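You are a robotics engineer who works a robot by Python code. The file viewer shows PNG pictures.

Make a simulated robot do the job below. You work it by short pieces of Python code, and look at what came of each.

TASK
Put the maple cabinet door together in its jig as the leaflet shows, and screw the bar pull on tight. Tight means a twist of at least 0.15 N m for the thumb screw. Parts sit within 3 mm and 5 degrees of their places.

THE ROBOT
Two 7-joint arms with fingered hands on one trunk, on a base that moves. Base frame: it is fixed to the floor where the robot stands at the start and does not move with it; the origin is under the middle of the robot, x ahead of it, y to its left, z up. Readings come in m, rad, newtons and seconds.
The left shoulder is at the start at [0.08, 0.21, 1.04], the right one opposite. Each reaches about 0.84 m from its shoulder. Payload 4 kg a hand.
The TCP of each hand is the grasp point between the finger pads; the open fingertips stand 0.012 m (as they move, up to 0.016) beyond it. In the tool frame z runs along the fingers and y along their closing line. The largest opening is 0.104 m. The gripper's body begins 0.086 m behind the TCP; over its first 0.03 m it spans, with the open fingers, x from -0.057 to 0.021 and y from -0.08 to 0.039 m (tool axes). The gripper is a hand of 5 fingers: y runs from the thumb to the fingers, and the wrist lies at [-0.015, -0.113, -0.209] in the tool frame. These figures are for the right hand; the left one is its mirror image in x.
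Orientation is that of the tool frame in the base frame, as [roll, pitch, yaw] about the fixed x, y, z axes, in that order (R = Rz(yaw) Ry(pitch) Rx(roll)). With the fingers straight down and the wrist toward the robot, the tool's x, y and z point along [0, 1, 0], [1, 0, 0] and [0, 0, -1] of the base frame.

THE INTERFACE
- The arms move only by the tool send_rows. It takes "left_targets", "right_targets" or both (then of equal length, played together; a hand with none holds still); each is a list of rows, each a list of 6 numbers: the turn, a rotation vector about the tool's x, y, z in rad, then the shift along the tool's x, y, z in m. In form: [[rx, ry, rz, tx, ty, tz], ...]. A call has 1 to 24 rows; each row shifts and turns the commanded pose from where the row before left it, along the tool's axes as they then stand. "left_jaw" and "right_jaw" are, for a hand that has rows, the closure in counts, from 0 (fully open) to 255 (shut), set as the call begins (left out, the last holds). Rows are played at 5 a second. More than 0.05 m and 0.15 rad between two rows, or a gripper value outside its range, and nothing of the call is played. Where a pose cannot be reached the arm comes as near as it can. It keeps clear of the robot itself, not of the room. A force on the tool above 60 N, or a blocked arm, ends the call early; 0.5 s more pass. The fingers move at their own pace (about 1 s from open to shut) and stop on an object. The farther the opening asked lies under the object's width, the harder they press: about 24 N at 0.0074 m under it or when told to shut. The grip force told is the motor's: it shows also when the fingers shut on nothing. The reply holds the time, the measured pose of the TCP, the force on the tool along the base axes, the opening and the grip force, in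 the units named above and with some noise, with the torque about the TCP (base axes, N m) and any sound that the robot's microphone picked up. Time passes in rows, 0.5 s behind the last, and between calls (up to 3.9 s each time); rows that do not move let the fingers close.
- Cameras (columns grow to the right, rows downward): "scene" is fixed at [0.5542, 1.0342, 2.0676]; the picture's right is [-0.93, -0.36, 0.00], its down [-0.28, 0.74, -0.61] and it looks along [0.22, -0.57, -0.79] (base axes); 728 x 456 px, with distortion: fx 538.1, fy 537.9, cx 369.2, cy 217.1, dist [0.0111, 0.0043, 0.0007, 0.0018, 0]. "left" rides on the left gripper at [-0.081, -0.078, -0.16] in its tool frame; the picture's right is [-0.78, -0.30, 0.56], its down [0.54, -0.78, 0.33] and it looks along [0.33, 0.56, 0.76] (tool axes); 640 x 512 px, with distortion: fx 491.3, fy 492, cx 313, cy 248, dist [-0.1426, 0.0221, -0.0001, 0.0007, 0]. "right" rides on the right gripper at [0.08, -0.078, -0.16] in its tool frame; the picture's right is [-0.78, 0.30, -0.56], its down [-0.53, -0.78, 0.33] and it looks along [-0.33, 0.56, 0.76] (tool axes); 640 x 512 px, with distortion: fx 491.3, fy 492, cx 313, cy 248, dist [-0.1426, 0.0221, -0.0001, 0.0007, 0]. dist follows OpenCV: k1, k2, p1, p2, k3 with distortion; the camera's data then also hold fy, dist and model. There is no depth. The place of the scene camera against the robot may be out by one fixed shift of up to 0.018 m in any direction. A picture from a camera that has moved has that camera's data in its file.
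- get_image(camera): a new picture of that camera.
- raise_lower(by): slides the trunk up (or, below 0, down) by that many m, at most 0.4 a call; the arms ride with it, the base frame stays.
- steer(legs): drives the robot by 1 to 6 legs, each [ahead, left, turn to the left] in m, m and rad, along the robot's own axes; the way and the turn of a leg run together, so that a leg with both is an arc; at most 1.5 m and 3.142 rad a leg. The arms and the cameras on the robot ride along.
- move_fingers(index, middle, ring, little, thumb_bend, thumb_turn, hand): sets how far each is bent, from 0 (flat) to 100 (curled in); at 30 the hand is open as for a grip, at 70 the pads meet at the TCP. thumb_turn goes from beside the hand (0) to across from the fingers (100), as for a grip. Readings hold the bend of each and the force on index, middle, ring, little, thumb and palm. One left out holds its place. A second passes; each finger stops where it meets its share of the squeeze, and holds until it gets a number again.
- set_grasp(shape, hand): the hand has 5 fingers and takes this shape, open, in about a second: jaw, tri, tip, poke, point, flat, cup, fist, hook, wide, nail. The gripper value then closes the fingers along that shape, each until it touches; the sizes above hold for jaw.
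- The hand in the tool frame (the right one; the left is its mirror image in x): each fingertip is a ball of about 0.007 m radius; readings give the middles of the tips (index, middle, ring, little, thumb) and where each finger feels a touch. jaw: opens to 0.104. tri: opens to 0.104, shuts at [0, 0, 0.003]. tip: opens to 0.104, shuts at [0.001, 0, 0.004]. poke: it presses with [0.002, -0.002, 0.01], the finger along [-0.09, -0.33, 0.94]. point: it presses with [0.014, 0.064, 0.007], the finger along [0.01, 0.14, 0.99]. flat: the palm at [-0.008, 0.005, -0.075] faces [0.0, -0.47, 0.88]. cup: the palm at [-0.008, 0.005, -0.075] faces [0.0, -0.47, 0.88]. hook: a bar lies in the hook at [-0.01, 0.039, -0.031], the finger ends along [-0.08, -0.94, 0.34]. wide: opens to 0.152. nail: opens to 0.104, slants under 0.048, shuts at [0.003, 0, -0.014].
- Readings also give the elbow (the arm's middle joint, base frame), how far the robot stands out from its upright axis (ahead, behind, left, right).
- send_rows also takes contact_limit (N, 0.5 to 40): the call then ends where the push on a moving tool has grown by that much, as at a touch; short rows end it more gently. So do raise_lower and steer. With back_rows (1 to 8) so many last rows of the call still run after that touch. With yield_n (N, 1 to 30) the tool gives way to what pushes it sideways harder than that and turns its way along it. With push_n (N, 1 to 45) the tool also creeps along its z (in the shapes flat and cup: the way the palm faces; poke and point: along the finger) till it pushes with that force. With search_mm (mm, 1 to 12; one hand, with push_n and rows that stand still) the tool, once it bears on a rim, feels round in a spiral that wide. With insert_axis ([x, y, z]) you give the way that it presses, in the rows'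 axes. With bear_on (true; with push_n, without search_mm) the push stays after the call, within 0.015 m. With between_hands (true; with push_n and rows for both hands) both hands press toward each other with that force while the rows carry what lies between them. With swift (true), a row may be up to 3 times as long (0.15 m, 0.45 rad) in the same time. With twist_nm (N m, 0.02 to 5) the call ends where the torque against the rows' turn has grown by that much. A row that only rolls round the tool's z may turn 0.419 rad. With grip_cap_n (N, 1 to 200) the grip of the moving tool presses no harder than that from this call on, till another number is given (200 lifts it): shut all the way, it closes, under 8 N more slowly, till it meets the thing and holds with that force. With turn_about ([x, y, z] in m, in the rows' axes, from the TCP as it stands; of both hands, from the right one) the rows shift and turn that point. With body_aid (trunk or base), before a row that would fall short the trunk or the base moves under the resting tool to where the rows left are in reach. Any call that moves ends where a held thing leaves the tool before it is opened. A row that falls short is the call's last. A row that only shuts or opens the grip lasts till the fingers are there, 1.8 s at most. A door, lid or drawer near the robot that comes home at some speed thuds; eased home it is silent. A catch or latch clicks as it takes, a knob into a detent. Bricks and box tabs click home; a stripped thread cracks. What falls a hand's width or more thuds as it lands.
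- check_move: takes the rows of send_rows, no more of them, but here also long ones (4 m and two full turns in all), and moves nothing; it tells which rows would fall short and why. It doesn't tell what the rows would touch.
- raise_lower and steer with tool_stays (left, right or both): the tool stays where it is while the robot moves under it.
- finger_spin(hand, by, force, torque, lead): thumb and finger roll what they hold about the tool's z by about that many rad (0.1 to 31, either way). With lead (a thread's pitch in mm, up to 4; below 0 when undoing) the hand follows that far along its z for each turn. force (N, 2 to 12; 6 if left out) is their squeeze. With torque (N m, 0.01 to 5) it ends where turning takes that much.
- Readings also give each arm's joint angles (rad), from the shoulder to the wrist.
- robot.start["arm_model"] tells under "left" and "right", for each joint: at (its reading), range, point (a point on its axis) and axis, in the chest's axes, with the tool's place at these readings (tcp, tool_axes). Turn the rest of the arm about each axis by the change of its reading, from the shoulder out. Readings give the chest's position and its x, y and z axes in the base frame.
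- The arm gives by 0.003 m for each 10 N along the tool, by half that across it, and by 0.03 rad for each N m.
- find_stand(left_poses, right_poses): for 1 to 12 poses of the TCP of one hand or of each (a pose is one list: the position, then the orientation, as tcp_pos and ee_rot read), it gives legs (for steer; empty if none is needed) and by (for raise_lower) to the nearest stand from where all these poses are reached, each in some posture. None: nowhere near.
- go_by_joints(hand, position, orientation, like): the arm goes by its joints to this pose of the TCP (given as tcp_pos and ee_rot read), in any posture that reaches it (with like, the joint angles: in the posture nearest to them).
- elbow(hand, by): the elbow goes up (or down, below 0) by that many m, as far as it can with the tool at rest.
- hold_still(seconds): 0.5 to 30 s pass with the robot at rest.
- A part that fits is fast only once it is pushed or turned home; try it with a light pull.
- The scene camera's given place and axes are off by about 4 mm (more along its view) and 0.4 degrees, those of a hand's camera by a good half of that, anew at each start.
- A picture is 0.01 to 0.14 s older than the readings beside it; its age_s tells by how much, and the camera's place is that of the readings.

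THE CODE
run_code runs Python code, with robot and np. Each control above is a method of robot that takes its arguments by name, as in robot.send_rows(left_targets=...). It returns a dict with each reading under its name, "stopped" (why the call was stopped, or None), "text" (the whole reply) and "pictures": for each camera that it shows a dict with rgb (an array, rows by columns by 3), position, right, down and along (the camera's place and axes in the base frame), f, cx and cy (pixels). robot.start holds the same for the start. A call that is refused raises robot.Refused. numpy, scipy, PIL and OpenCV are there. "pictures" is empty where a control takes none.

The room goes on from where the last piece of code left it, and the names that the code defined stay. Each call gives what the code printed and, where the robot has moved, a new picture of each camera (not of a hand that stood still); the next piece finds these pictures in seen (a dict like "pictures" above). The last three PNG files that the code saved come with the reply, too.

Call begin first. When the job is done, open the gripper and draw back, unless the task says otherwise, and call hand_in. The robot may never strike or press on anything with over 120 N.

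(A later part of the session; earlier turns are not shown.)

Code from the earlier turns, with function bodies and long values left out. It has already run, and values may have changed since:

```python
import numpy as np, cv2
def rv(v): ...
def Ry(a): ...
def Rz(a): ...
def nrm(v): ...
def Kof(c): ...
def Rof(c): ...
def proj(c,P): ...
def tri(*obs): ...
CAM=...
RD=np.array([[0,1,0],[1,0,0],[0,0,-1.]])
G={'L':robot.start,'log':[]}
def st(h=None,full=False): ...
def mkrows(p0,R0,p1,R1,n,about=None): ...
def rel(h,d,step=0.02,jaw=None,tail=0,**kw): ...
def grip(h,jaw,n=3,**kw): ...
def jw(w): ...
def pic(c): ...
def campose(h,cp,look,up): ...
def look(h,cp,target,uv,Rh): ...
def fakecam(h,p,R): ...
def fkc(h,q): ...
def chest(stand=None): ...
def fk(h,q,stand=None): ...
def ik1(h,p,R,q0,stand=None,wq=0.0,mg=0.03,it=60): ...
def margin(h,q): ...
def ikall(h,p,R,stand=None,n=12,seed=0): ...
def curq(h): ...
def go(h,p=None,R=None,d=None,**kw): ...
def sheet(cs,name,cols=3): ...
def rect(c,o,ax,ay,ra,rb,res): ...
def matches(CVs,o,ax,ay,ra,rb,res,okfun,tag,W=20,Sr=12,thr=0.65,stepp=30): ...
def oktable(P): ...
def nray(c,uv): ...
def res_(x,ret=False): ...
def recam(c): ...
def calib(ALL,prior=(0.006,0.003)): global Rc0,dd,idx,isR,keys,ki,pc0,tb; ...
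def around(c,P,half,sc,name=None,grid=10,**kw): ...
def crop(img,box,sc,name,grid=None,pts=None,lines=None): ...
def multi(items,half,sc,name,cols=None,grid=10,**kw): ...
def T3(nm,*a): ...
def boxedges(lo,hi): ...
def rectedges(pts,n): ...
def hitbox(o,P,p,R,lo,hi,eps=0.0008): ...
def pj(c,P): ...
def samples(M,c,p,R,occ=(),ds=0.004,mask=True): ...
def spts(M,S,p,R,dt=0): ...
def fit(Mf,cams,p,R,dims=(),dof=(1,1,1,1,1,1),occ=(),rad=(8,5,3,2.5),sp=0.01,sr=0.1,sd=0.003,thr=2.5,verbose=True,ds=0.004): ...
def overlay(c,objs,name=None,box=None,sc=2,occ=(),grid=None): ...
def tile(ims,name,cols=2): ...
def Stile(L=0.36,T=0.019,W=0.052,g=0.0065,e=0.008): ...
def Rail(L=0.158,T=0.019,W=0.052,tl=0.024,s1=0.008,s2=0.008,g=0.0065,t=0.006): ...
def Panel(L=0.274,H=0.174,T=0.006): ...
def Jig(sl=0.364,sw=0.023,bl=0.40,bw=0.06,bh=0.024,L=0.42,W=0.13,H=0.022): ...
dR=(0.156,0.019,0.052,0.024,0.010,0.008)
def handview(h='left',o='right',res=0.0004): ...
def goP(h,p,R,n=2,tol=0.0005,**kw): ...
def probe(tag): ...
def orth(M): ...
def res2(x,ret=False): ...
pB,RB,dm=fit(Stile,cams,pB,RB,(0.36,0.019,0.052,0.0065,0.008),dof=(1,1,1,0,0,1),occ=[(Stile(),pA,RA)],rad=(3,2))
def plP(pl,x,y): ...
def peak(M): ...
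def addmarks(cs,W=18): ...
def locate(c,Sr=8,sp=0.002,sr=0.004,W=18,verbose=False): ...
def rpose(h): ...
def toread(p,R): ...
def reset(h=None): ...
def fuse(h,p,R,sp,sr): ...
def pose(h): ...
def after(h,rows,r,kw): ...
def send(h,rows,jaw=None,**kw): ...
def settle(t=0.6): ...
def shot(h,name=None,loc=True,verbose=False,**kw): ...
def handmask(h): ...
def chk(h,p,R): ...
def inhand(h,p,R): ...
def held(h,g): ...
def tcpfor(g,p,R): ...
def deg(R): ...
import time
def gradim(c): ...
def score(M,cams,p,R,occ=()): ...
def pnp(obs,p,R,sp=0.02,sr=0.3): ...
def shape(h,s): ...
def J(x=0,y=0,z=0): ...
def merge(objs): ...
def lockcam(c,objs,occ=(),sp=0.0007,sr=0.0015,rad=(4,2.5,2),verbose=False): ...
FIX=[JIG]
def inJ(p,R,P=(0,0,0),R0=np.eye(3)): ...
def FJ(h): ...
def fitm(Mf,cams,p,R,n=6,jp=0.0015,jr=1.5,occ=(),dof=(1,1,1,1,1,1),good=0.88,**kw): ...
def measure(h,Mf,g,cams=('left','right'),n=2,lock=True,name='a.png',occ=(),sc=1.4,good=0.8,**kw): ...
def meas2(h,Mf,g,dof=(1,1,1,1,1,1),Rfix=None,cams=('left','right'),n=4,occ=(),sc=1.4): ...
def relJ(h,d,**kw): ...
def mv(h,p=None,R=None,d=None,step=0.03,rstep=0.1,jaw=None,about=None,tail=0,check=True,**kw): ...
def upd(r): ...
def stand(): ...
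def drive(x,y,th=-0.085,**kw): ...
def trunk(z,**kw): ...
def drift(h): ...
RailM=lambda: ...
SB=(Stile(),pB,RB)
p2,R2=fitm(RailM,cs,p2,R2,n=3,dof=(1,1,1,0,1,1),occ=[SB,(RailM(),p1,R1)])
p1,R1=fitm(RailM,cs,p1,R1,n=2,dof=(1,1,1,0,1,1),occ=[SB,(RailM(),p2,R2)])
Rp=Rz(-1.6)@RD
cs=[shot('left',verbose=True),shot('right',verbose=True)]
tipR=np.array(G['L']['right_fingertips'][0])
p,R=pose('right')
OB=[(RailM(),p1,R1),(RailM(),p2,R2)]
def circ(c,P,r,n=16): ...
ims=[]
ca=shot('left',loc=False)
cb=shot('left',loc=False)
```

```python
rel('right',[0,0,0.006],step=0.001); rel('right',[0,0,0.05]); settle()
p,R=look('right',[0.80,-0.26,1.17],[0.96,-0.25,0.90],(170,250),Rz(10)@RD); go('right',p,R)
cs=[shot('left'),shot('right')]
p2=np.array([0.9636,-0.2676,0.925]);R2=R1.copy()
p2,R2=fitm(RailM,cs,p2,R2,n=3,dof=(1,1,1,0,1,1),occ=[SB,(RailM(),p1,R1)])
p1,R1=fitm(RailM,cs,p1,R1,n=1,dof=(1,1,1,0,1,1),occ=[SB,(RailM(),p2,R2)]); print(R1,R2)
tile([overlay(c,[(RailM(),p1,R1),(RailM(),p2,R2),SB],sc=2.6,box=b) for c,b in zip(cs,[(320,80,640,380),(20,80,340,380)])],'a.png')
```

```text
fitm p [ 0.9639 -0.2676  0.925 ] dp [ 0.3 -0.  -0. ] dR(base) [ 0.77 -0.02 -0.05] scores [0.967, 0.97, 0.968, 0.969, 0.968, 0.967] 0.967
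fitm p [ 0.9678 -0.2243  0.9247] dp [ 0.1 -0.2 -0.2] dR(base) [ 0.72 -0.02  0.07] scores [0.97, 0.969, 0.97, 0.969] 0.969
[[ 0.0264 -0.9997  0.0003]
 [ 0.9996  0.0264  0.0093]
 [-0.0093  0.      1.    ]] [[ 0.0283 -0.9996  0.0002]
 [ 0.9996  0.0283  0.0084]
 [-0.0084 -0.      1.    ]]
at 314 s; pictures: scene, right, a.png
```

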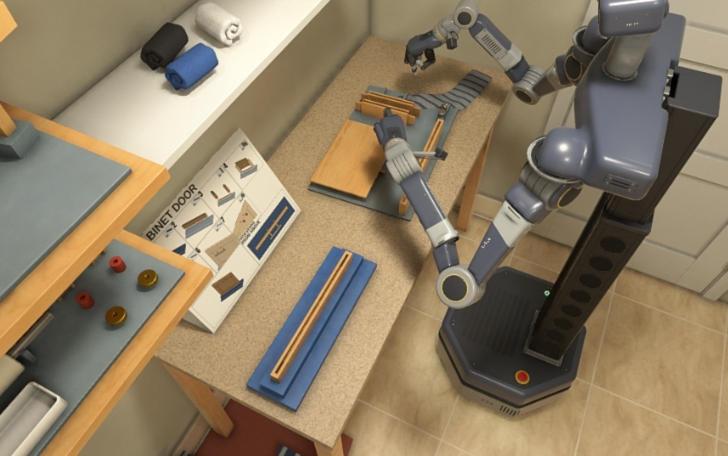

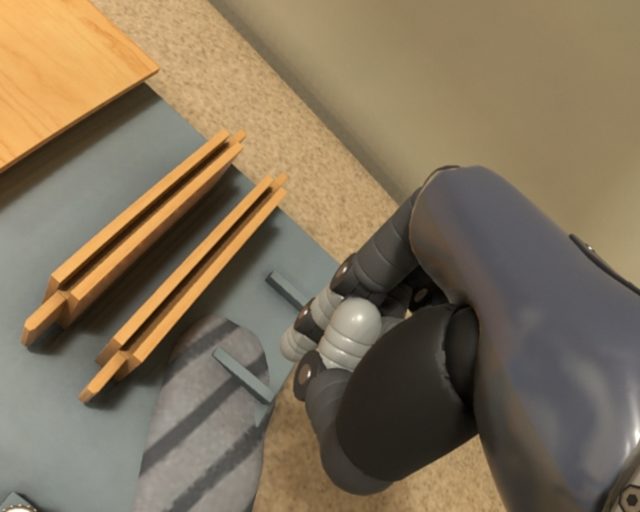

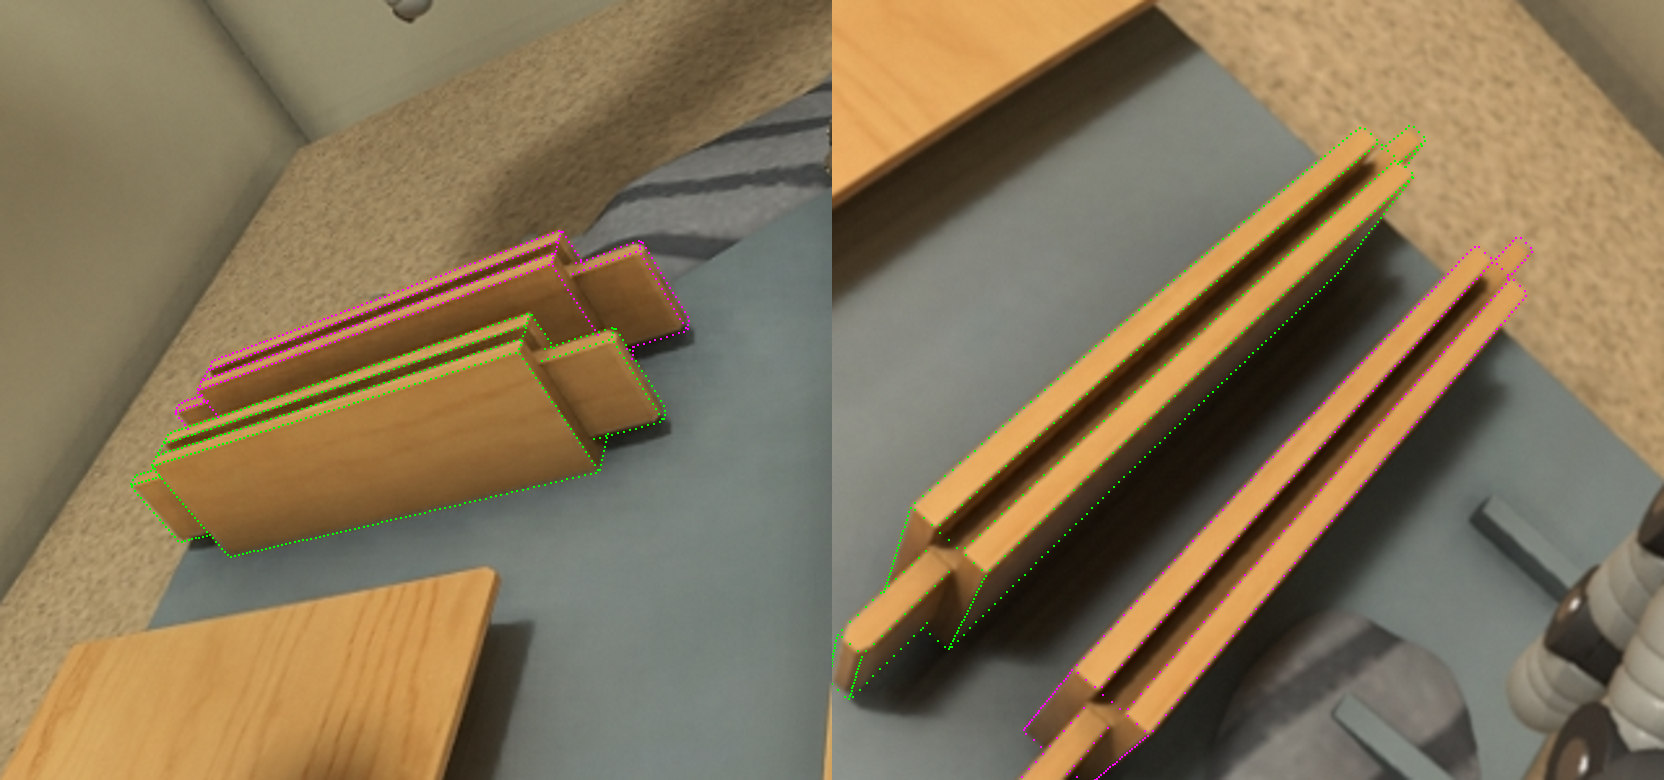

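```python
def railgrip(h,p,R,tilt,depth,along=0.0,sgn=1):
    """tool pose on a rail/stile frame (x thick,y len,z groove); tool y = sgn*object x; hand leans toward the index side"""
    y=sgn*R[:,0]; z=-R[:,2]; x=np.cross(y,z); R0=np.array([x,y,z]).T
    s=1 if h=='right' else -1
    Rt=R0@Ry(-s*tilt)
    return p-depth*R[:,2]+s*x*along,Rt
pt,Rt=railgrip('right',p1,R1,0,0.005); print(pt,Rt,chk('right',pt+[0,0,0.03],Rt))
for tl in (0,30,45):
    pt,Rt=railgrip('right',p1+[0,0.02,0],R1,tl,0.024); print(tl,Rt[:,2],[ (q.round(2),round(margin('right',q),2),fk('right',q)[2][3].round(2)) for q in ikall('right',pt,Rt,n=6)])
pt,Rt=railgrip('left',p2,R2,45,0.024,sgn=-1); print('left',Rt[:,2],[ (q.round(2),round(margin('left',q),2),fk('left',q)[2][3].round(2)) for q in ikall('left',pt,Rt,n=6)])
print(curq('right'),curq('left'))
```

```text
[ 0.9678 -0.2244  0.9197] [[-0.9997  0.0264 -0.0003]
 [ 0.0264  0.9996 -0.0093]
 [ 0.     -0.0093 -1.    ]] every row is in reach
0 [-0.0003 -0.0093 -1.    ] [(array([ 0.33,  1.31, -1.45,  0.41, -1.14,  1.4 ,  1.48]), 0.37, array([ 0.68, -0.34,  1.16])), (array([ 0.28,  1.2 , -0.83,  0.41,  1.4 , -1.52, -1.64]), 0.37, array([ 0.68, -0.31,  1.12])), (array([ 0.29,  1.22, -0.94,  0.41, -1.64,  1.5 ,  1.5 ]), 0.37, array([ 0.68, -0.32,  1.13])), (array([-0.09,  1.35,  1.63,  0.41, -0.95, -1.6 , -2.01]), 0.37, array([ 0.72, -0.18,  1.18]))]
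30 [ 0.4996 -0.0213 -0.866 ] [(array([ 0.74,  1.03, -1.31,  1.14, -1.57,  0.98,  1.48]), 1.03, array([ 0.59, -0.4 ,  1.08])), (array([ 0.64,  0.86, -0.95,  1.14,  1.28, -1.17, -1.69]), 0.84, array([ 0.58, -0.36,  1.04])), (array([ 0.61,  0.83, -0.87,  1.14, -1.91,  1.2 ,  1.43]), 0.81, array([ 0.58, -0.35,  1.03])), (array([-0.43,  1.07,  1.38,  1.14, -0.24, -1.63, -2.47]), 0.38, array([ 0.66, -0.1 ,  1.1 ]))]
45 [ 0.7067 -0.0252 -0.7071] [(array([ 0.84,  0.78, -1.19,  1.3 , -1.78,  0.88,  1.29]), 1.02, array([ 0.54, -0.38,  1.03])), (array([ 0.75,  0.67, -0.95,  1.3 ,  1.22, -1.  , -1.9 ]), 1.01, array([ 0.53, -0.35,  1.  ])), (array([ 0.56,  0.56, -0.58,  1.3 , -2.1 ,  1.14,  1.16]), 0.77, array([ 0.54, -0.3 ,  0.98])), (array([ 0.1 ,  0.51,  0.13,  1.3 , -2.36,  1.33,  1.01]), 0.5, array([ 0.55, -0.23,  0.97]))]
left [ 0.7067 -0.026  -0.7071] [(array([-0.36,  1.07, -1.17,  0.7 ,  0.55, -0.49, -0.54]), 0.66, array([0.7 , 0.12, 1.09])), (array([-0.38,  1.02, -1.01,  0.7 , -2.65,  0.51,  2.51]), 0.21, array([0.69, 0.12, 1.08]))]
[ 0.789  0.784 -0.641  1.616  0.726 -1.51  -0.164] [ 0.986  0.801 -1.36   1.84   1.323 -0.728 -0.499]
at 316 s; pictures: scene
```

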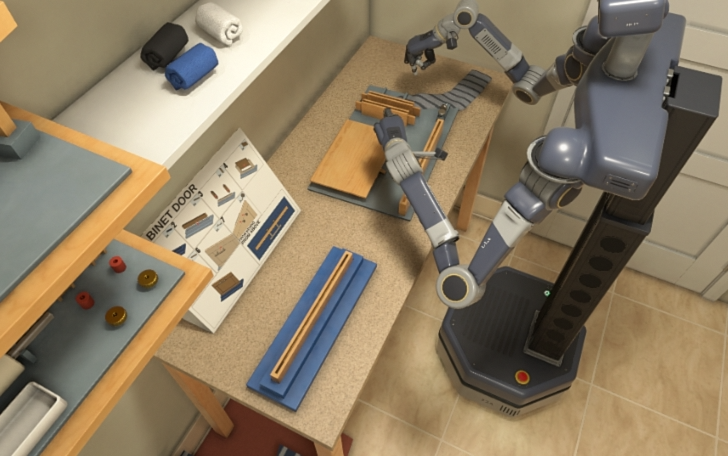

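```python
shape('right','tri'); grip('right',jw(0.025),5)
pt,Rt=railgrip('right',p1,R1,0,0.005); pt=pt+[0,0.0012,0]
go('right',pt+[-0.02,0,0.08],Rt); go('right',pt+[0,0,0.022],Rt,step=0.015)
cs=[shot('left'),shot('right')]; OB=[(RailM(),p1,R1),(RailM(),p2,R2)]
def sync(c,w=0.0003):
    h=c['h'];R=Rof(c)@CAM[h][1].T;p=c['position']-R@CAM[h][0];fuse(h,p,R,w,w*3);c['tcp']=(p,R)
for c in cs: lockcam(c,OB,sp=0.0015,verbose=True)
sync(cs[1]); st('right',True); print(pose('right')[0]-pt)
tile([overlay(c,OB,sc=1.4) for c in cs],'a.png')
```

```text
fit p [0.7221 0.0995 1.1193] dp [ 0.5 -1.2 -0.9] drot(obj,deg) [-0.01 -0.03 -0.01] dims [] res [(367, 0.24)]
fit p [ 0.8851 -0.2943  1.1047] dp [-0.2  1.   0.1] drot(obj,deg) [-0.07  0.   -0.07] dims [] res [(344, 0.25)]
right p [ 0.9687 -0.2228  0.9418] z [-0.004 -0.012 -1.   ] y [ 0.024  1.    -0.012] F [-0.7, -0.5, 0.0] T [0.0, -0.01, -0.03] open 0.0258 g 0.0 ff [0.0, 0.1, 0.1, 0.0, 0.0, 0.0]
   q [0.304, 1.232, -0.688, 0.466, 1.276, -1.635, -1.604] elbow [0.6819, -0.3202, 1.1311] bend [60.0, 60.0, 95.0, 96.0, 60.0, 100.0] 
   tips [[0.0086, 0.0191, 0.0041], [-0.0094, 0.0198, 0.004], [-0.0254, -0.0074, -0.0546], [-0.0363, -0.008, -0.0622], [-0.0002, -0.0205, 0.003]] 
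base [0.3581, 0.0124, -0.073] chest [0.3667, 0.0098, 1.2431] t 327.2
[0.0009 0.0003 0.0222]
at 329 s; pictures: scene, right, a.png
```

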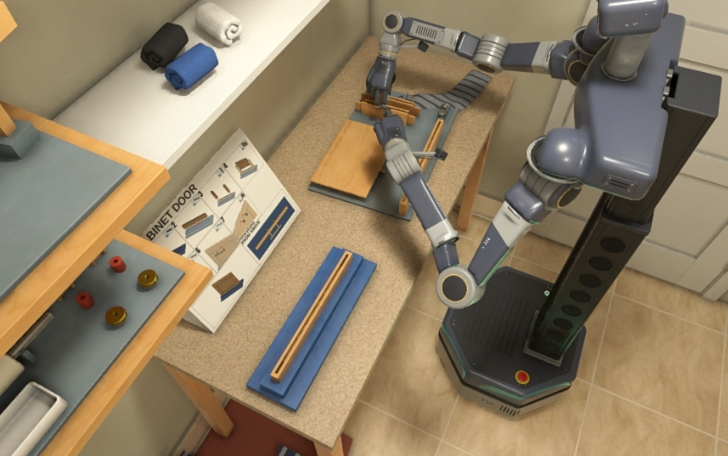

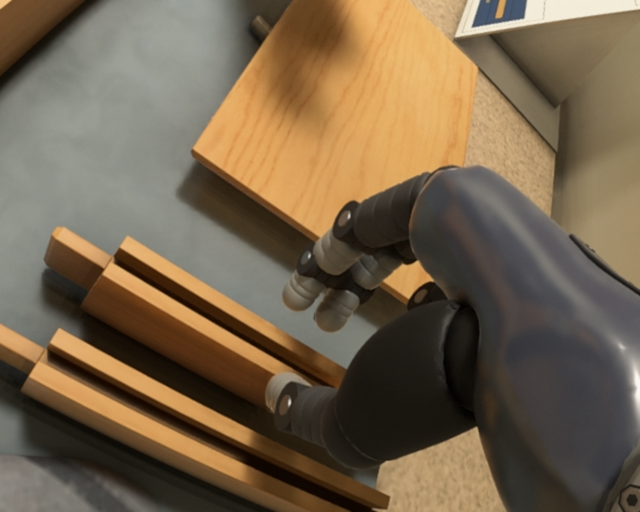

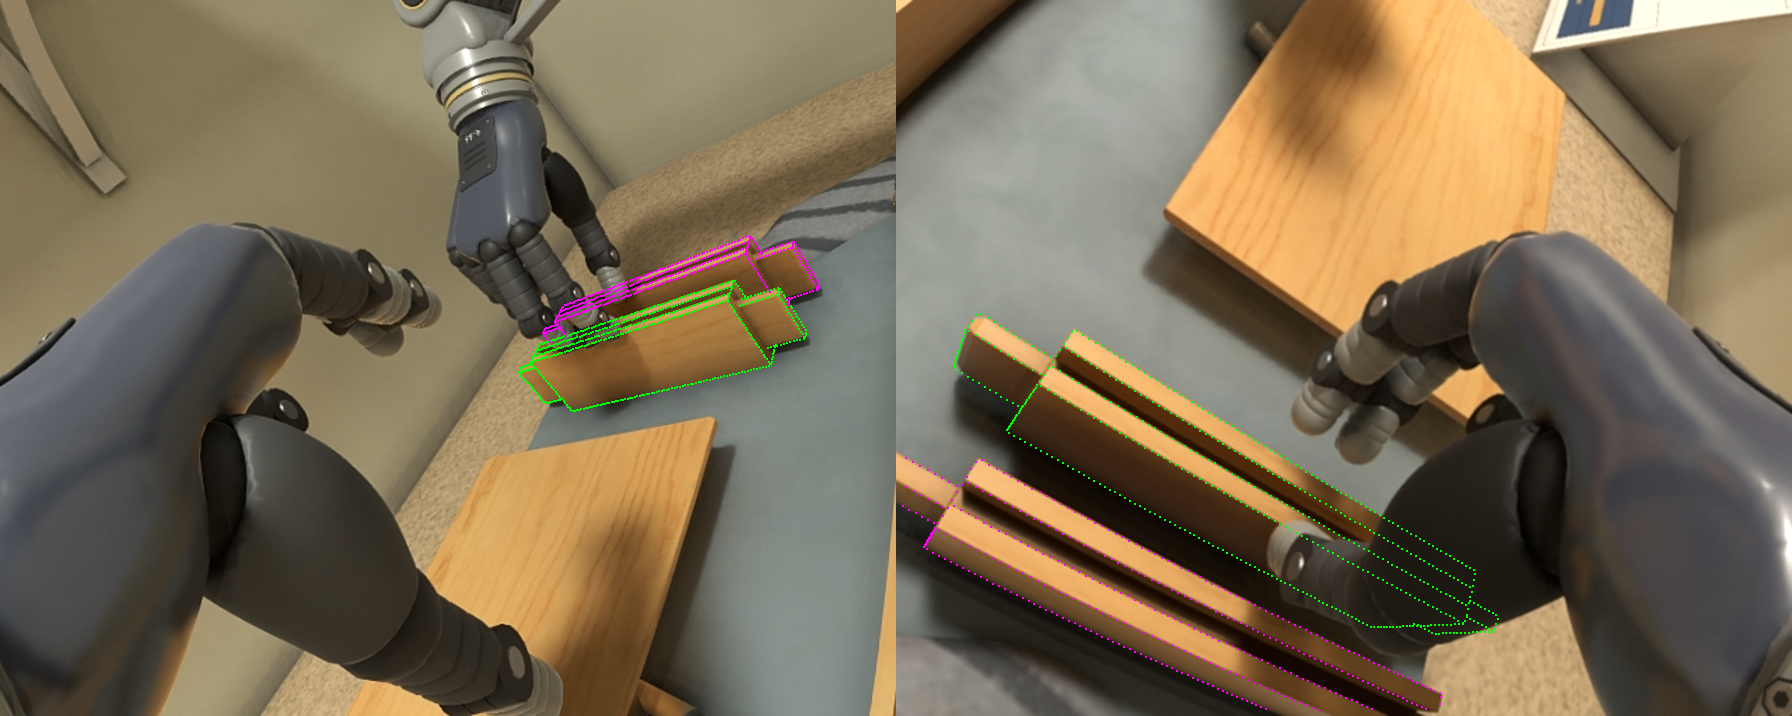

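```python
r=go('right',pt,Rt,step=0.004,contact_limit=4); st('right')
if not r['stopped']:
    grip('right',255,5,grip_cap_n=12); settle(); st('right',True)
    rel('right',[0,0,0.003],step=0.0015); rel('right',[0,0.0215,0],step=0.005); settle()
    g1=inhand('right',p1+[0,0.0215,0.003],R1)
    cs=[shot('left'),shot('right')]
    pp,RR=fitm(RailM,cs,*held('right',g1),n=2,occ=[(RailM(),p2,R2)]); print(deg(RR@R1.T))
    tile([overlay(c,[(RailM(),pp,RR),(RailM(),p2,R2)],sc=1.4) for c in cs],'a.png')
```

```text
right p [ 0.9677 -0.2234  0.9196] z [ 0.001 -0.01  -1.   ] y [ 0.026  1.    -0.01 ] F [0.4, -0.5, 0.2] T [-0.02, -0.02, -0.02] open 0.0258 g 0.0 ff [0.1, 0.0, 0.0, 0.0, 0.0, 0.1]
right p [ 0.9677 -0.2234  0.9196] z [ 0.001 -0.01  -1.   ] y [ 0.026  1.    -0.01 ] F [0.0, -1.1, -0.4] T [0.04, 0.03, 0.02] open 0.0156 g 11.4 ff [4.4, 6.1, 0.0, 0.0, 10.3, 0.0]
   q [0.302, 1.199, -0.684, 0.45, 1.267, -1.6, -1.642] elbow [0.6796, -0.3181, 1.1203] bend [65.0, 65.0, 100.0, 100.0, 64.0, 100.0] 
   tips [[0.0093, 0.0144, 0.0041], [-0.0087, 0.0147, 0.0036], [-0.0247, -0.0049, -0.0653], [-0.0376, -0.0055, -0.0702], [0.0, -0.0147, 0.0029]] 
base [0.3581, 0.0124, -0.073] chest [0.3667, 0.0099, 1.2431] t 336.1
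fitm p [ 0.9687 -0.2028  0.928 ] dp [ 1.  -0.3  0.5] dR(base) [-0.45 -0.31 -1.25] scores [0.923, 0.926, 0.927, 0.925, 0.921] 0.924
[-0.43 -0.32 -1.25]
at 341 s; pictures: scene, right, a.png
```

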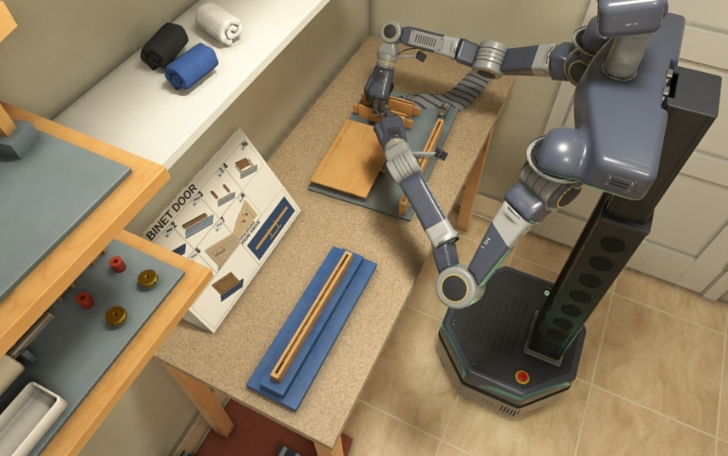

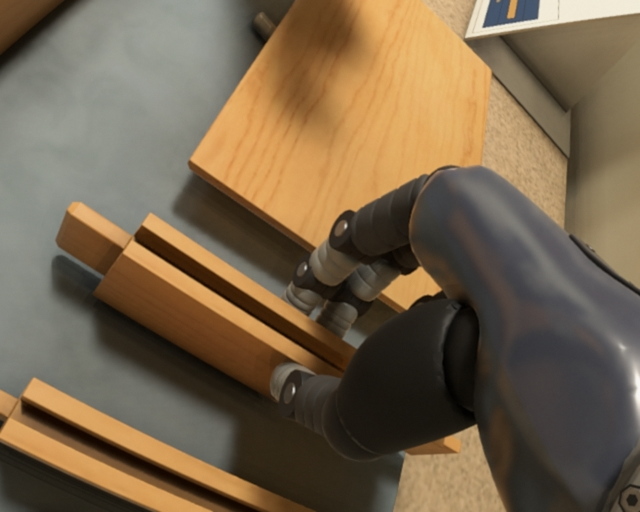

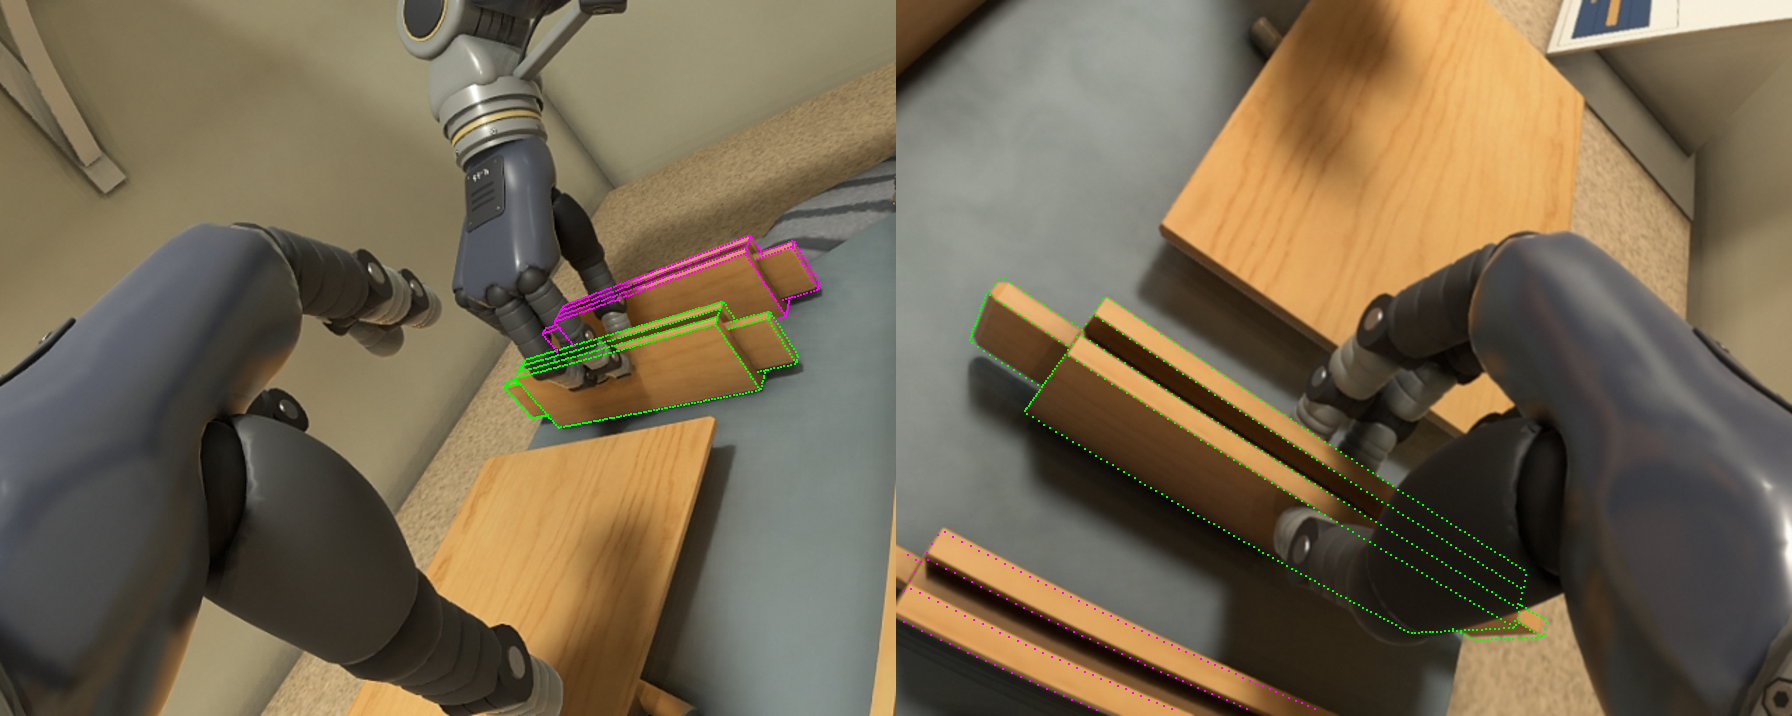

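```python
r=rel('right',[0,0,-0.0045],step=0.0015,contact_limit=3); 
grip('right',jw(0.03),4,grip_cap_n=200); rel('right',[0,0,0.035],step=0.01); settle()
cs=[shot('left'),shot('right')]
p1,R1=fitm(RailM,cs,pp-[0,0,0.003],Rz(87.2),n=2,dof=(1,1,1,0,1,1),occ=[(RailM(),p2,R2)])
pt,Rt=railgrip('right',p1,R1,45,0.023,along=0.02); print(pt,Rt)
go('right',pt+[-0.03,0,0.065],Rt)
cs=[shot('left'),shot('right')]; OB=[(RailM(),p1,R1),(RailM(),p2,R2)]
for c in cs: lockcam(c,OB,sp=0.0015,verbose=True)
sync(cs[1]); go('right',pt+[-0.02,0,0.04],Rt); st('right',True)
tile([overlay(c,OB,sc=1.4) for c in cs],'a.png')
```

```text
>> stopped in row 3 (right hand): the force on the tool changed by as much as was asked
fitm p [ 0.9692 -0.2039  0.9243] dp [ 0.5 -1.  -0.7] dR(base) [-0.45  0.02  2.16] scores [0.713, 0.978, 0.978, 0.976, 0.975] 0.975
[ 0.9492 -0.2038  0.9013] [[-0.7072  0.0112  0.7069]
 [ 0.0023  0.9999 -0.0135]
 [-0.707  -0.0079 -0.7072]]
fit p [0.7219 0.0993 1.1195] dp [ 0.6 -1.2 -0.8] drot(obj,deg) [-0.05  0.03  0.01] dims [] res [(454, 0.24)]
fit p [ 0.7459 -0.278   1.0231] dp [-0.1 -0.2  0.9] drot(obj,deg) [0.04 0.   0.02] dims [] res [(323, 0.25)]
right p [ 0.929  -0.2043  0.9414] z [ 0.708 -0.014 -0.707] y [ 0.011  1.    -0.008] F [0.0, 1.0, -0.4] T [0.02, 0.01, 0.01] open 0.031 g 0.0 ff [0.1, 0.0, 0.0, 0.1, 0.0, 0.0]
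   q [0.733, 0.539, -0.717, 1.539, 1.063, -1.25, -1.852] elbow [0.5142, -0.3183, 0.9754] bend [59.0, 59.0, 95.0, 96.0, 58.0, 100.0] 
   tips [[0.0085, 0.0217, 0.0046], [-0.0089, 0.0222, 0.0043], [-0.0253, -0.0068, -0.0553], [-0.0362, -0.008, -0.062], [0.0007, -0.023, 0.0033]] 
base [0.3581, 0.0124, -0.073] chest [0.3653, 0.0107, 1.2407] t 360.1
at 360 s; pictures: scene, right, a.png
```

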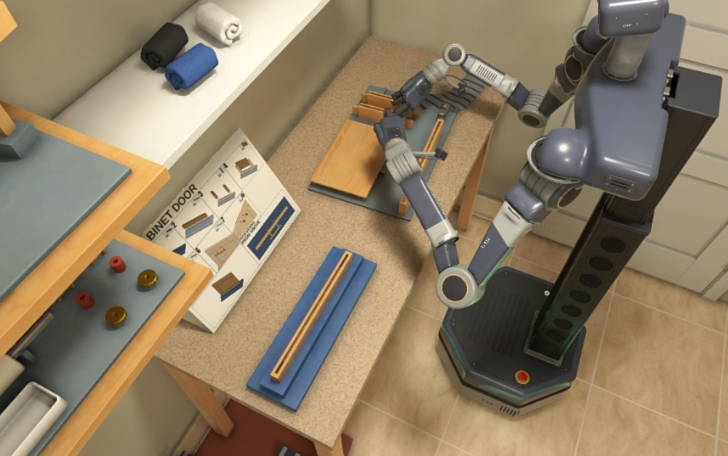

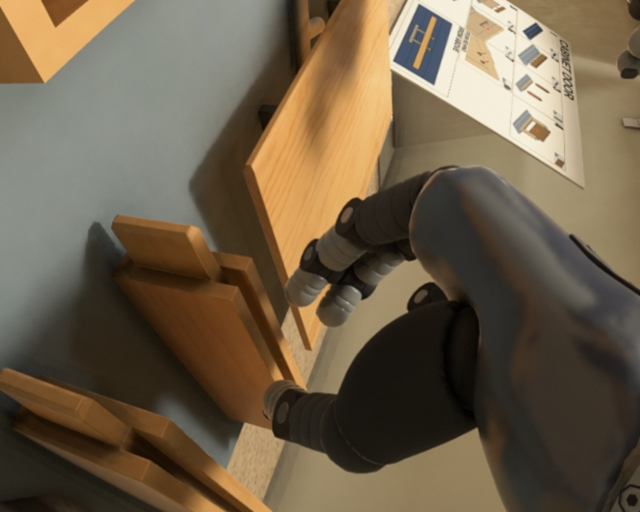

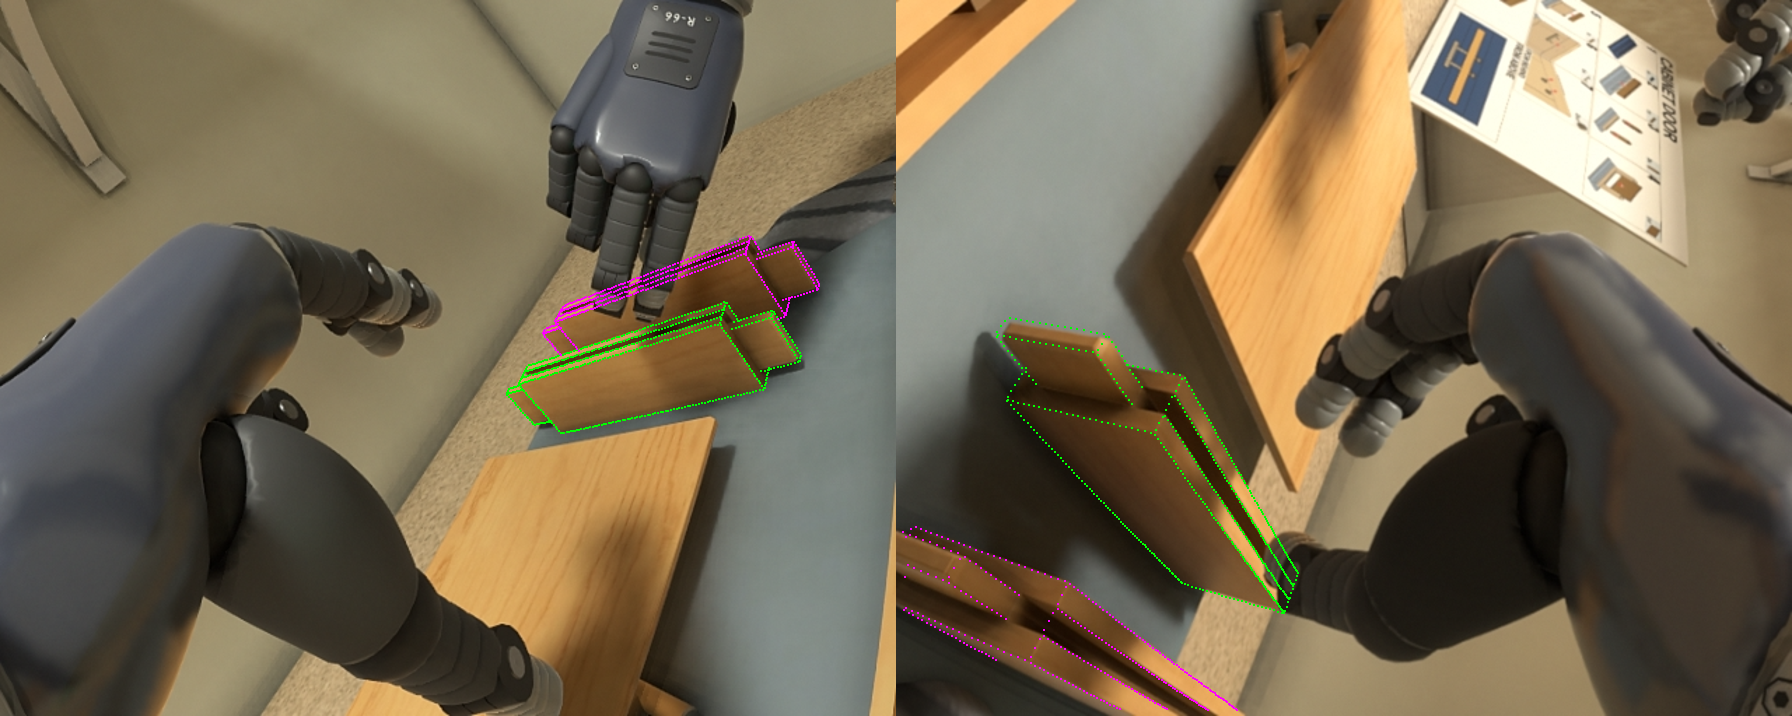

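```python
r=go('right',pt,Rt,step=0.006,contact_limit=4); st('right')
if not r['stopped']:
    grip('right',255,6); settle(); st('right',True)
    g1=inhand('right',p1,R1)
    rel('right',[0,0,0.015],step=0.005); rel('right',[-0.02,0,0.075],step=0.02); settle(1.5)
    cs=[shot('left'),shot('right')]
    pp,RR=fitm(RailM,cs,*held('right',g1),n=4); g1=inhand('right',pp,RR); print(g1); st('right')
    tile([overlay(c,[(RailM(),pp,RR),(RailM(),p2,R2)],sc=1.4) for c in cs],'a.png')
```

```text
right p [ 0.9496 -0.2041  0.9012] z [ 0.708 -0.014 -0.706] y [ 0.011  1.    -0.009] F [-0.4, 0.0, 0.2] T [0.0, 0.03, 0.0] open 0.031 g 0.0 ff [0.0, 0.1, 0.0, 0.1, 0.1, 0.0]
right p [ 0.9496 -0.2041  0.9012] z [ 0.708 -0.014 -0.706] y [ 0.011  1.    -0.009] F [-0.1, 0.3, -0.4] T [0.0, -0.02, 0.04] open 0.0137 g 24.4 ff [9.9, 12.3, 0.1, 0.1, 22.5, 0.1]
   q [0.681, 0.539, -0.714, 1.379, 1.089, -1.145, -1.967] elbow [0.5158, -0.3124, 0.979] bend [65.0, 65.0, 100.0, 100.0, 64.0, 100.0] 
   tips [[0.0093, 0.0141, 0.0032], [-0.007, 0.0137, 0.004], [-0.0254, -0.005, -0.0646], [-0.0377, -0.0044, -0.0698], [-0.0003, -0.0137, 0.0038]] 
base [0.3581, 0.0124, -0.073] chest [0.3655, 0.0106, 1.2407] t 367.8
fitm p [ 0.9494 -0.2086  1.0114] dp [ 1.2 -6.1 -3.4] dR(base) [9.45 4.66 0.07] scores [0.481, 0.682, 0.707, 0.528, 0.687, 0.57, 0.682] 0.678
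(array([-0.0286, -0.0057,  0.001 ]), array([[-0.1199,  0.6456, -0.7542],
       [ 0.9864, -0.0084, -0.164 ],
       [-0.1122, -0.7636, -0.6358]]))
right p [ 0.9285 -0.2029  0.9918] z [ 0.707 -0.013 -0.707] y [ 0.008  1.    -0.01 ] F [0.5, 0.0, 0.0] T [0.02, 0.04, -0.01] open 0.0128 g 24.2 ff [9.5, 13.6, 0.0, 0.0, 23.1, 0.1]
at 374 s; pictures: scene, right, a.png
```

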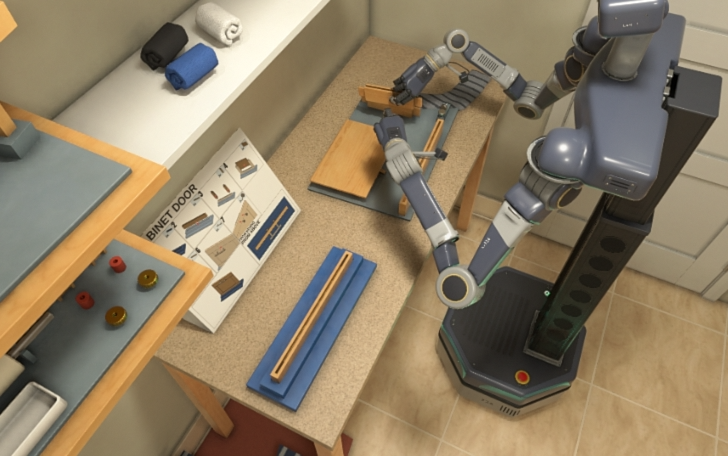

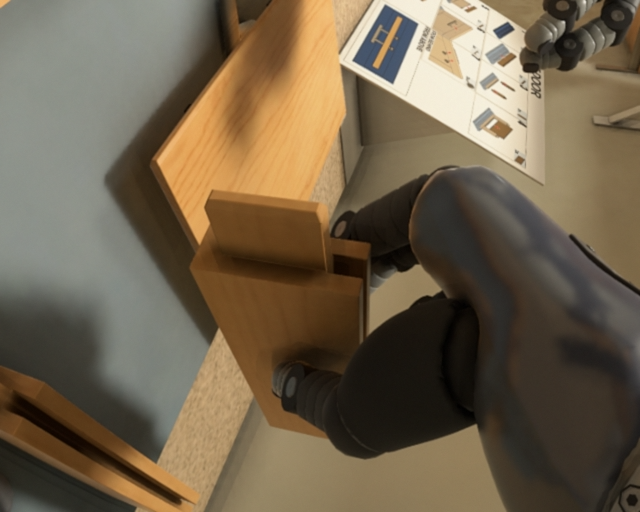

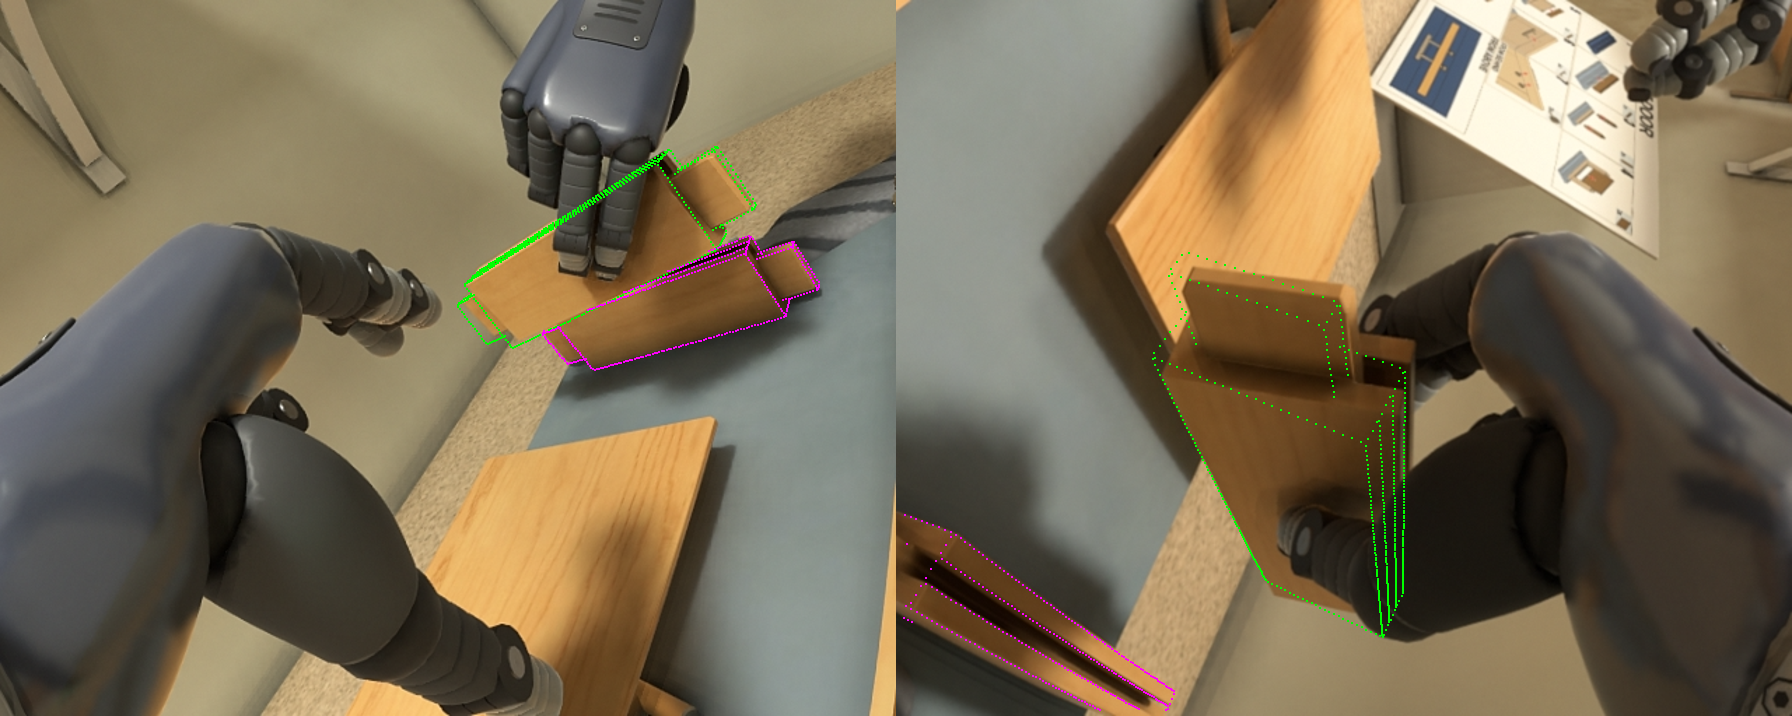

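```python
lib11=r'''
def coarse(h,Mf,cs,p,R,occ=(),ry=12,rx=3,rz=3,top=5):
    pt,Rt=pose(h);pt=pt+Rt@[0,0,0.003];M=Mf();res=[]
    cb=[]
    for c in cs:
        c2=dict(c);im=cv2.GaussianBlur(c['rgb'].astype(np.float32),(0,0),2.0); c2['G']=(cv2.Sobel(im,cv2.CV_32F,1,0)/5,cv2.Sobel(im,cv2.CV_32F,0,1)/5);cb.append(c2)
    for a in np.arange(-ry,ry+.1,1.5):
        for b in ([0] if not rx else (-rx,0,rx)):
            for d in ([0] if not rz else (-rz,0,rz)):
                D=Rt@rv(np.radians([b,a,d]))@Rt.T;pp=pt+D@(p-pt);RR=D@R;res.append((score(M,cb,pp,RR,occ),pp,RR))
    res.sort(key=lambda t:-t[0]);best=None
    for s,pp,RR in res[:top]:
        for rad in((6,4,2),(12,7,4,2)):
            try: p_,R_,_=fit(Mf,cs,pp,RR,occ=occ,rad=rad,verbose=False,ds=0.006)
            except ValueError: continue
            s=score(M,cs,p_,R_,occ)
            if best is None or s>best[0]: best=(s,p_,R_)
    return best[1:]
def measure(h,Mf,g,cams=('left','right'),n=2,lock=True,name='a.png',occ=(),sc=1.4,good=0.82,reuse=False,dof=(1,1,1,1,1,1),**kw):
    cs=G['cs'] if reuse else [shot(k) for k in cams]; G['cs']=cs; p0,R0=held(h,g); oc=FIX+list(occ)
    if lock and not reuse:
        for c in cs: lockcam(c,FIX,occ=[(Mf(),p0,R0)])
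    p,R=fitm(Mf,cs,p0,R0,n=n,occ=oc,dof=dof)
    if G['score']<good+0.04 and all(dof):
        s1=G['score'];p_,R_=coarse(h,Mf,cs,p0,R0,oc,**kw);p_,R_=fitm(Mf,cs,p_,R_,n=n,occ=oc)
        if G['score']>s1: p,R=p_,R_
        else: G['score']=s1
    if name: tile([overlay(c,[(Mf(),p,R)]+oc,sc=sc) for c in cs],name)
    if G['score']<good: raise RuntimeError('poor fit %.2f'%G['score'])
    g2=inhand(h,p,R); print('  in hand',(g2[0]*1000).round(1),'turned (tool axes)',deg(g2[1]@g[1].T))
    return g2,p,R
'''
open('lib11.py','w').write(lib11); exec(lib11)
g10=(Rt.T@(p1-pt),Rt.T@R1); t0=time.time()
g1,pp,RR=measure('right',RailM,g10,lock=False); print(time.time()-t0)
```

```text
fitm p [ 0.9482 -0.2056  1.0138] dp [-0.4 -2.8 -1.1] dR(base) [ 3.63  3.99 -0.71] scores [0.576, 0.713, 0.781, 0.569, 0.766] 0.779
fitm p [ 0.9488 -0.2046  1.0139] dp [ 0.1 -0.1 -0. ] dR(base) [ 0.17 -0.01  0.06] scores [0.83, 0.831, 0.832, 0.796, 0.776] 0.819
Traceback (most recent call last):
  File "code61", line 36, in <module>
    g1,pp,RR=measure('right',RailM,g10,lock=False); print(time.time()-t0)
             ~~~~~~~^^^^^^^^^^^^^^^^^^^^^^^^^^^^^^
RuntimeError: poor fit 0.82
at 378 s; pictures: a.png
```

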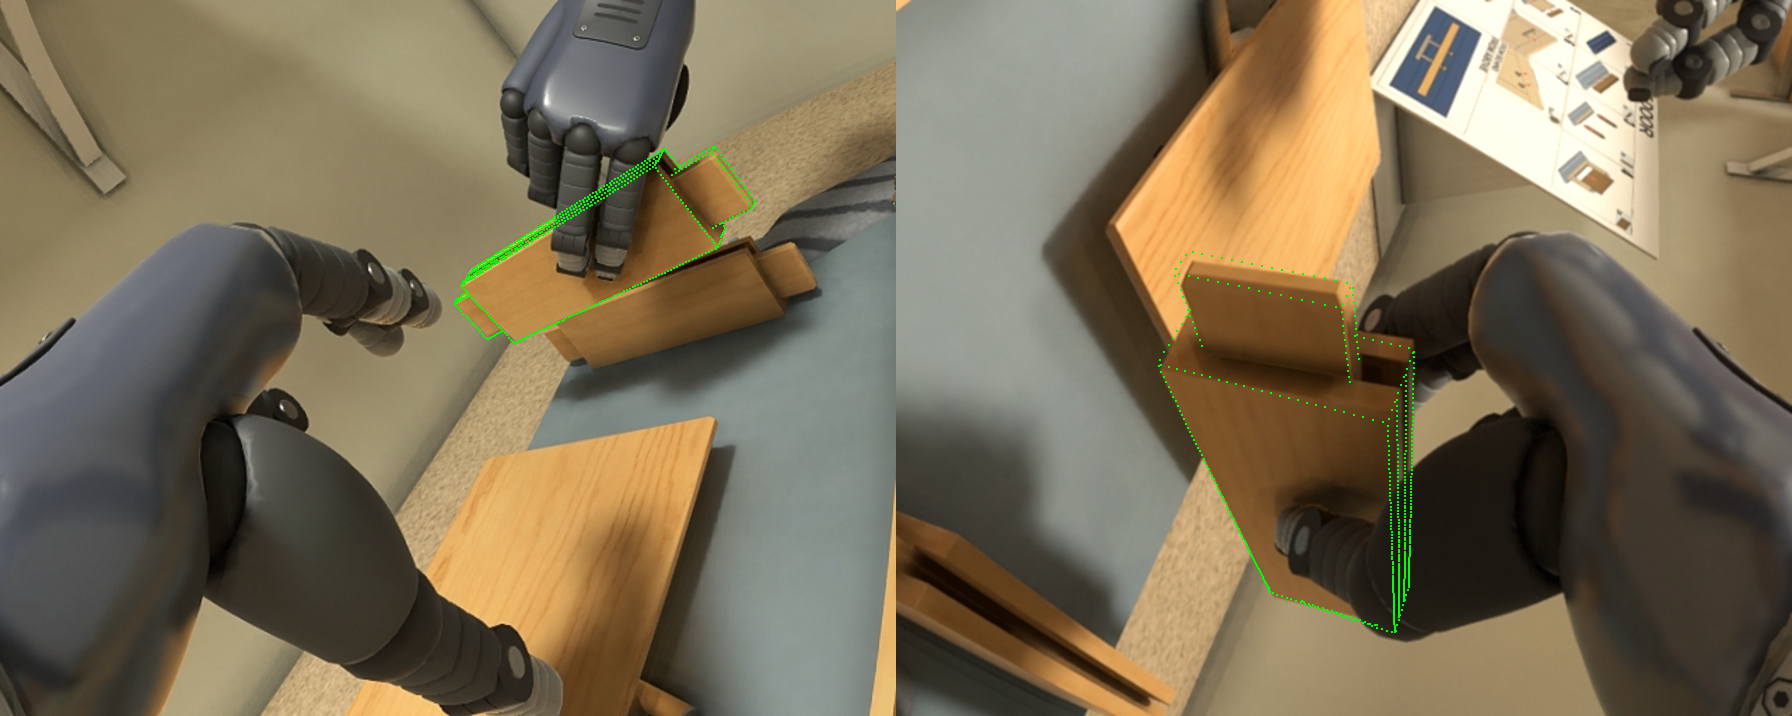

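```python
def Rail(L=0.156,T=0.019,W=0.052,tl=0.024,s1=0.010,s2=0.008,g=0.0065,t=0.006,cl=0.002,cd=0.0012):
    lo,hi=[-T/2,-L/2,-W],[T/2,L/2,0]; A=lambda *a:np.array(a,float)
    E=[e for e in boxedges(lo,hi) if not(e[0][2]==0 and e[1][2]==0 and e[0][0]!=e[1][0])]+[(A(s*g/2,-L/2,0),A(s*g/2,L/2,0),[A(0,0,1)]) for s in(-1,1)];B=[(lo,hi)]
    for s in(-1,1):
        y0,y1,y2=s*L/2,s*(L/2+tl-cl),s*(L/2+tl);B.append(([-t/2,min(y0,y2),-W+s2],[t/2,max(y0,y2),-s1]))
        for sx in(-1,1):
            E.append((A(sx*g/2,y0,0),A(sx*T/2,y0,0),[A(0,0,1),A(0,s,0)]))
            for z,sz in((-s1,1),(-W+s2,-1)): E.append((A(sx*t/2,y0,z),A(sx*t/2,y1,z),[A(sx,0,0),A(0,0,sz)]))
            E.append((A(sx*t/2,y1,-s1),A(sx*t/2,y1,-W+s2),[A(sx,0,0),nrm([sx*cl,s*cd,0])]))
            E.append((A(sx*(t/2-cd),y2,-s1-cd),A(sx*(t/2-cd),y2,-W+s2+cd),[A(0,s,0),nrm([sx*cl,s*cd,0])]))
    return {'E':E,'B':B}
cl_,cr_=G['cs'];T=0.0095;Lh=0.078;W=0.052
pp,RR=pnp([(cr_,(-T,Lh,0),(362,279)),(cr_,(T,Lh,0),(371,242)),(cr_,(-T,Lh,-W),(190,267)),(cr_,(-T,-Lh,-W),(271,425)),(cl_,(T,-Lh,0),(332,203)),(cl_,(T,Lh,0),(470,115)),(cl_,(T,-Lh,-W),(366,245))],*held('right',g10))
pp,RR=fitm(RailM,G['cs'],pp,RR,n=2); g1=inhand('right',pp,RR); print(g1[0],deg(g1[1]@g10[1].T))
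_=fit(lambda *d:Rail(*d[:3],*d[3:6],0.0065,*d[6:]),G['cs'],pp,RR,(0.156,0.019,0.052,0.024,0.010,0.008,0.006,0.002,0.0012),rad=(4,3,2),sd=0.001)
tile([overlay(c,[(RailM(),pp,RR)],sc=3,box=b) for c,b in zip(G['cs'],[(310,60,590,340),(150,170,430,450)])],'a.png')
```

```text
pnp res [ 0.6  9.2  1.5 -7.8 -2.5 -2.6 -0.   0.8 -4.6  2.  -1.1  4.1  2.1 -3.3]
fitm p [ 0.9489 -0.2017  1.0142] dp [ 2.4 -1.3 -1.5] dR(base) [ 2.66  0.36 -0.49] scores [0.814, 0.86, 0.857, 0.85, 0.808] 0.862
[-0.0301  0.0011 -0.0014] [ 1.77  4.51 -1.58]
fit p [ 0.9486 -0.2021  1.0138] dp [-0.3 -0.4 -0.4] drot(obj,deg) [-0.26 -0.01 -0.18] dims [0.1559 0.019  0.0512 0.0238 0.0089 0.0089 0.0072 0.0019 0.002 ] res [(258, 0.33), (89, 0.22)]
at 378 s; pictures: a.png
```

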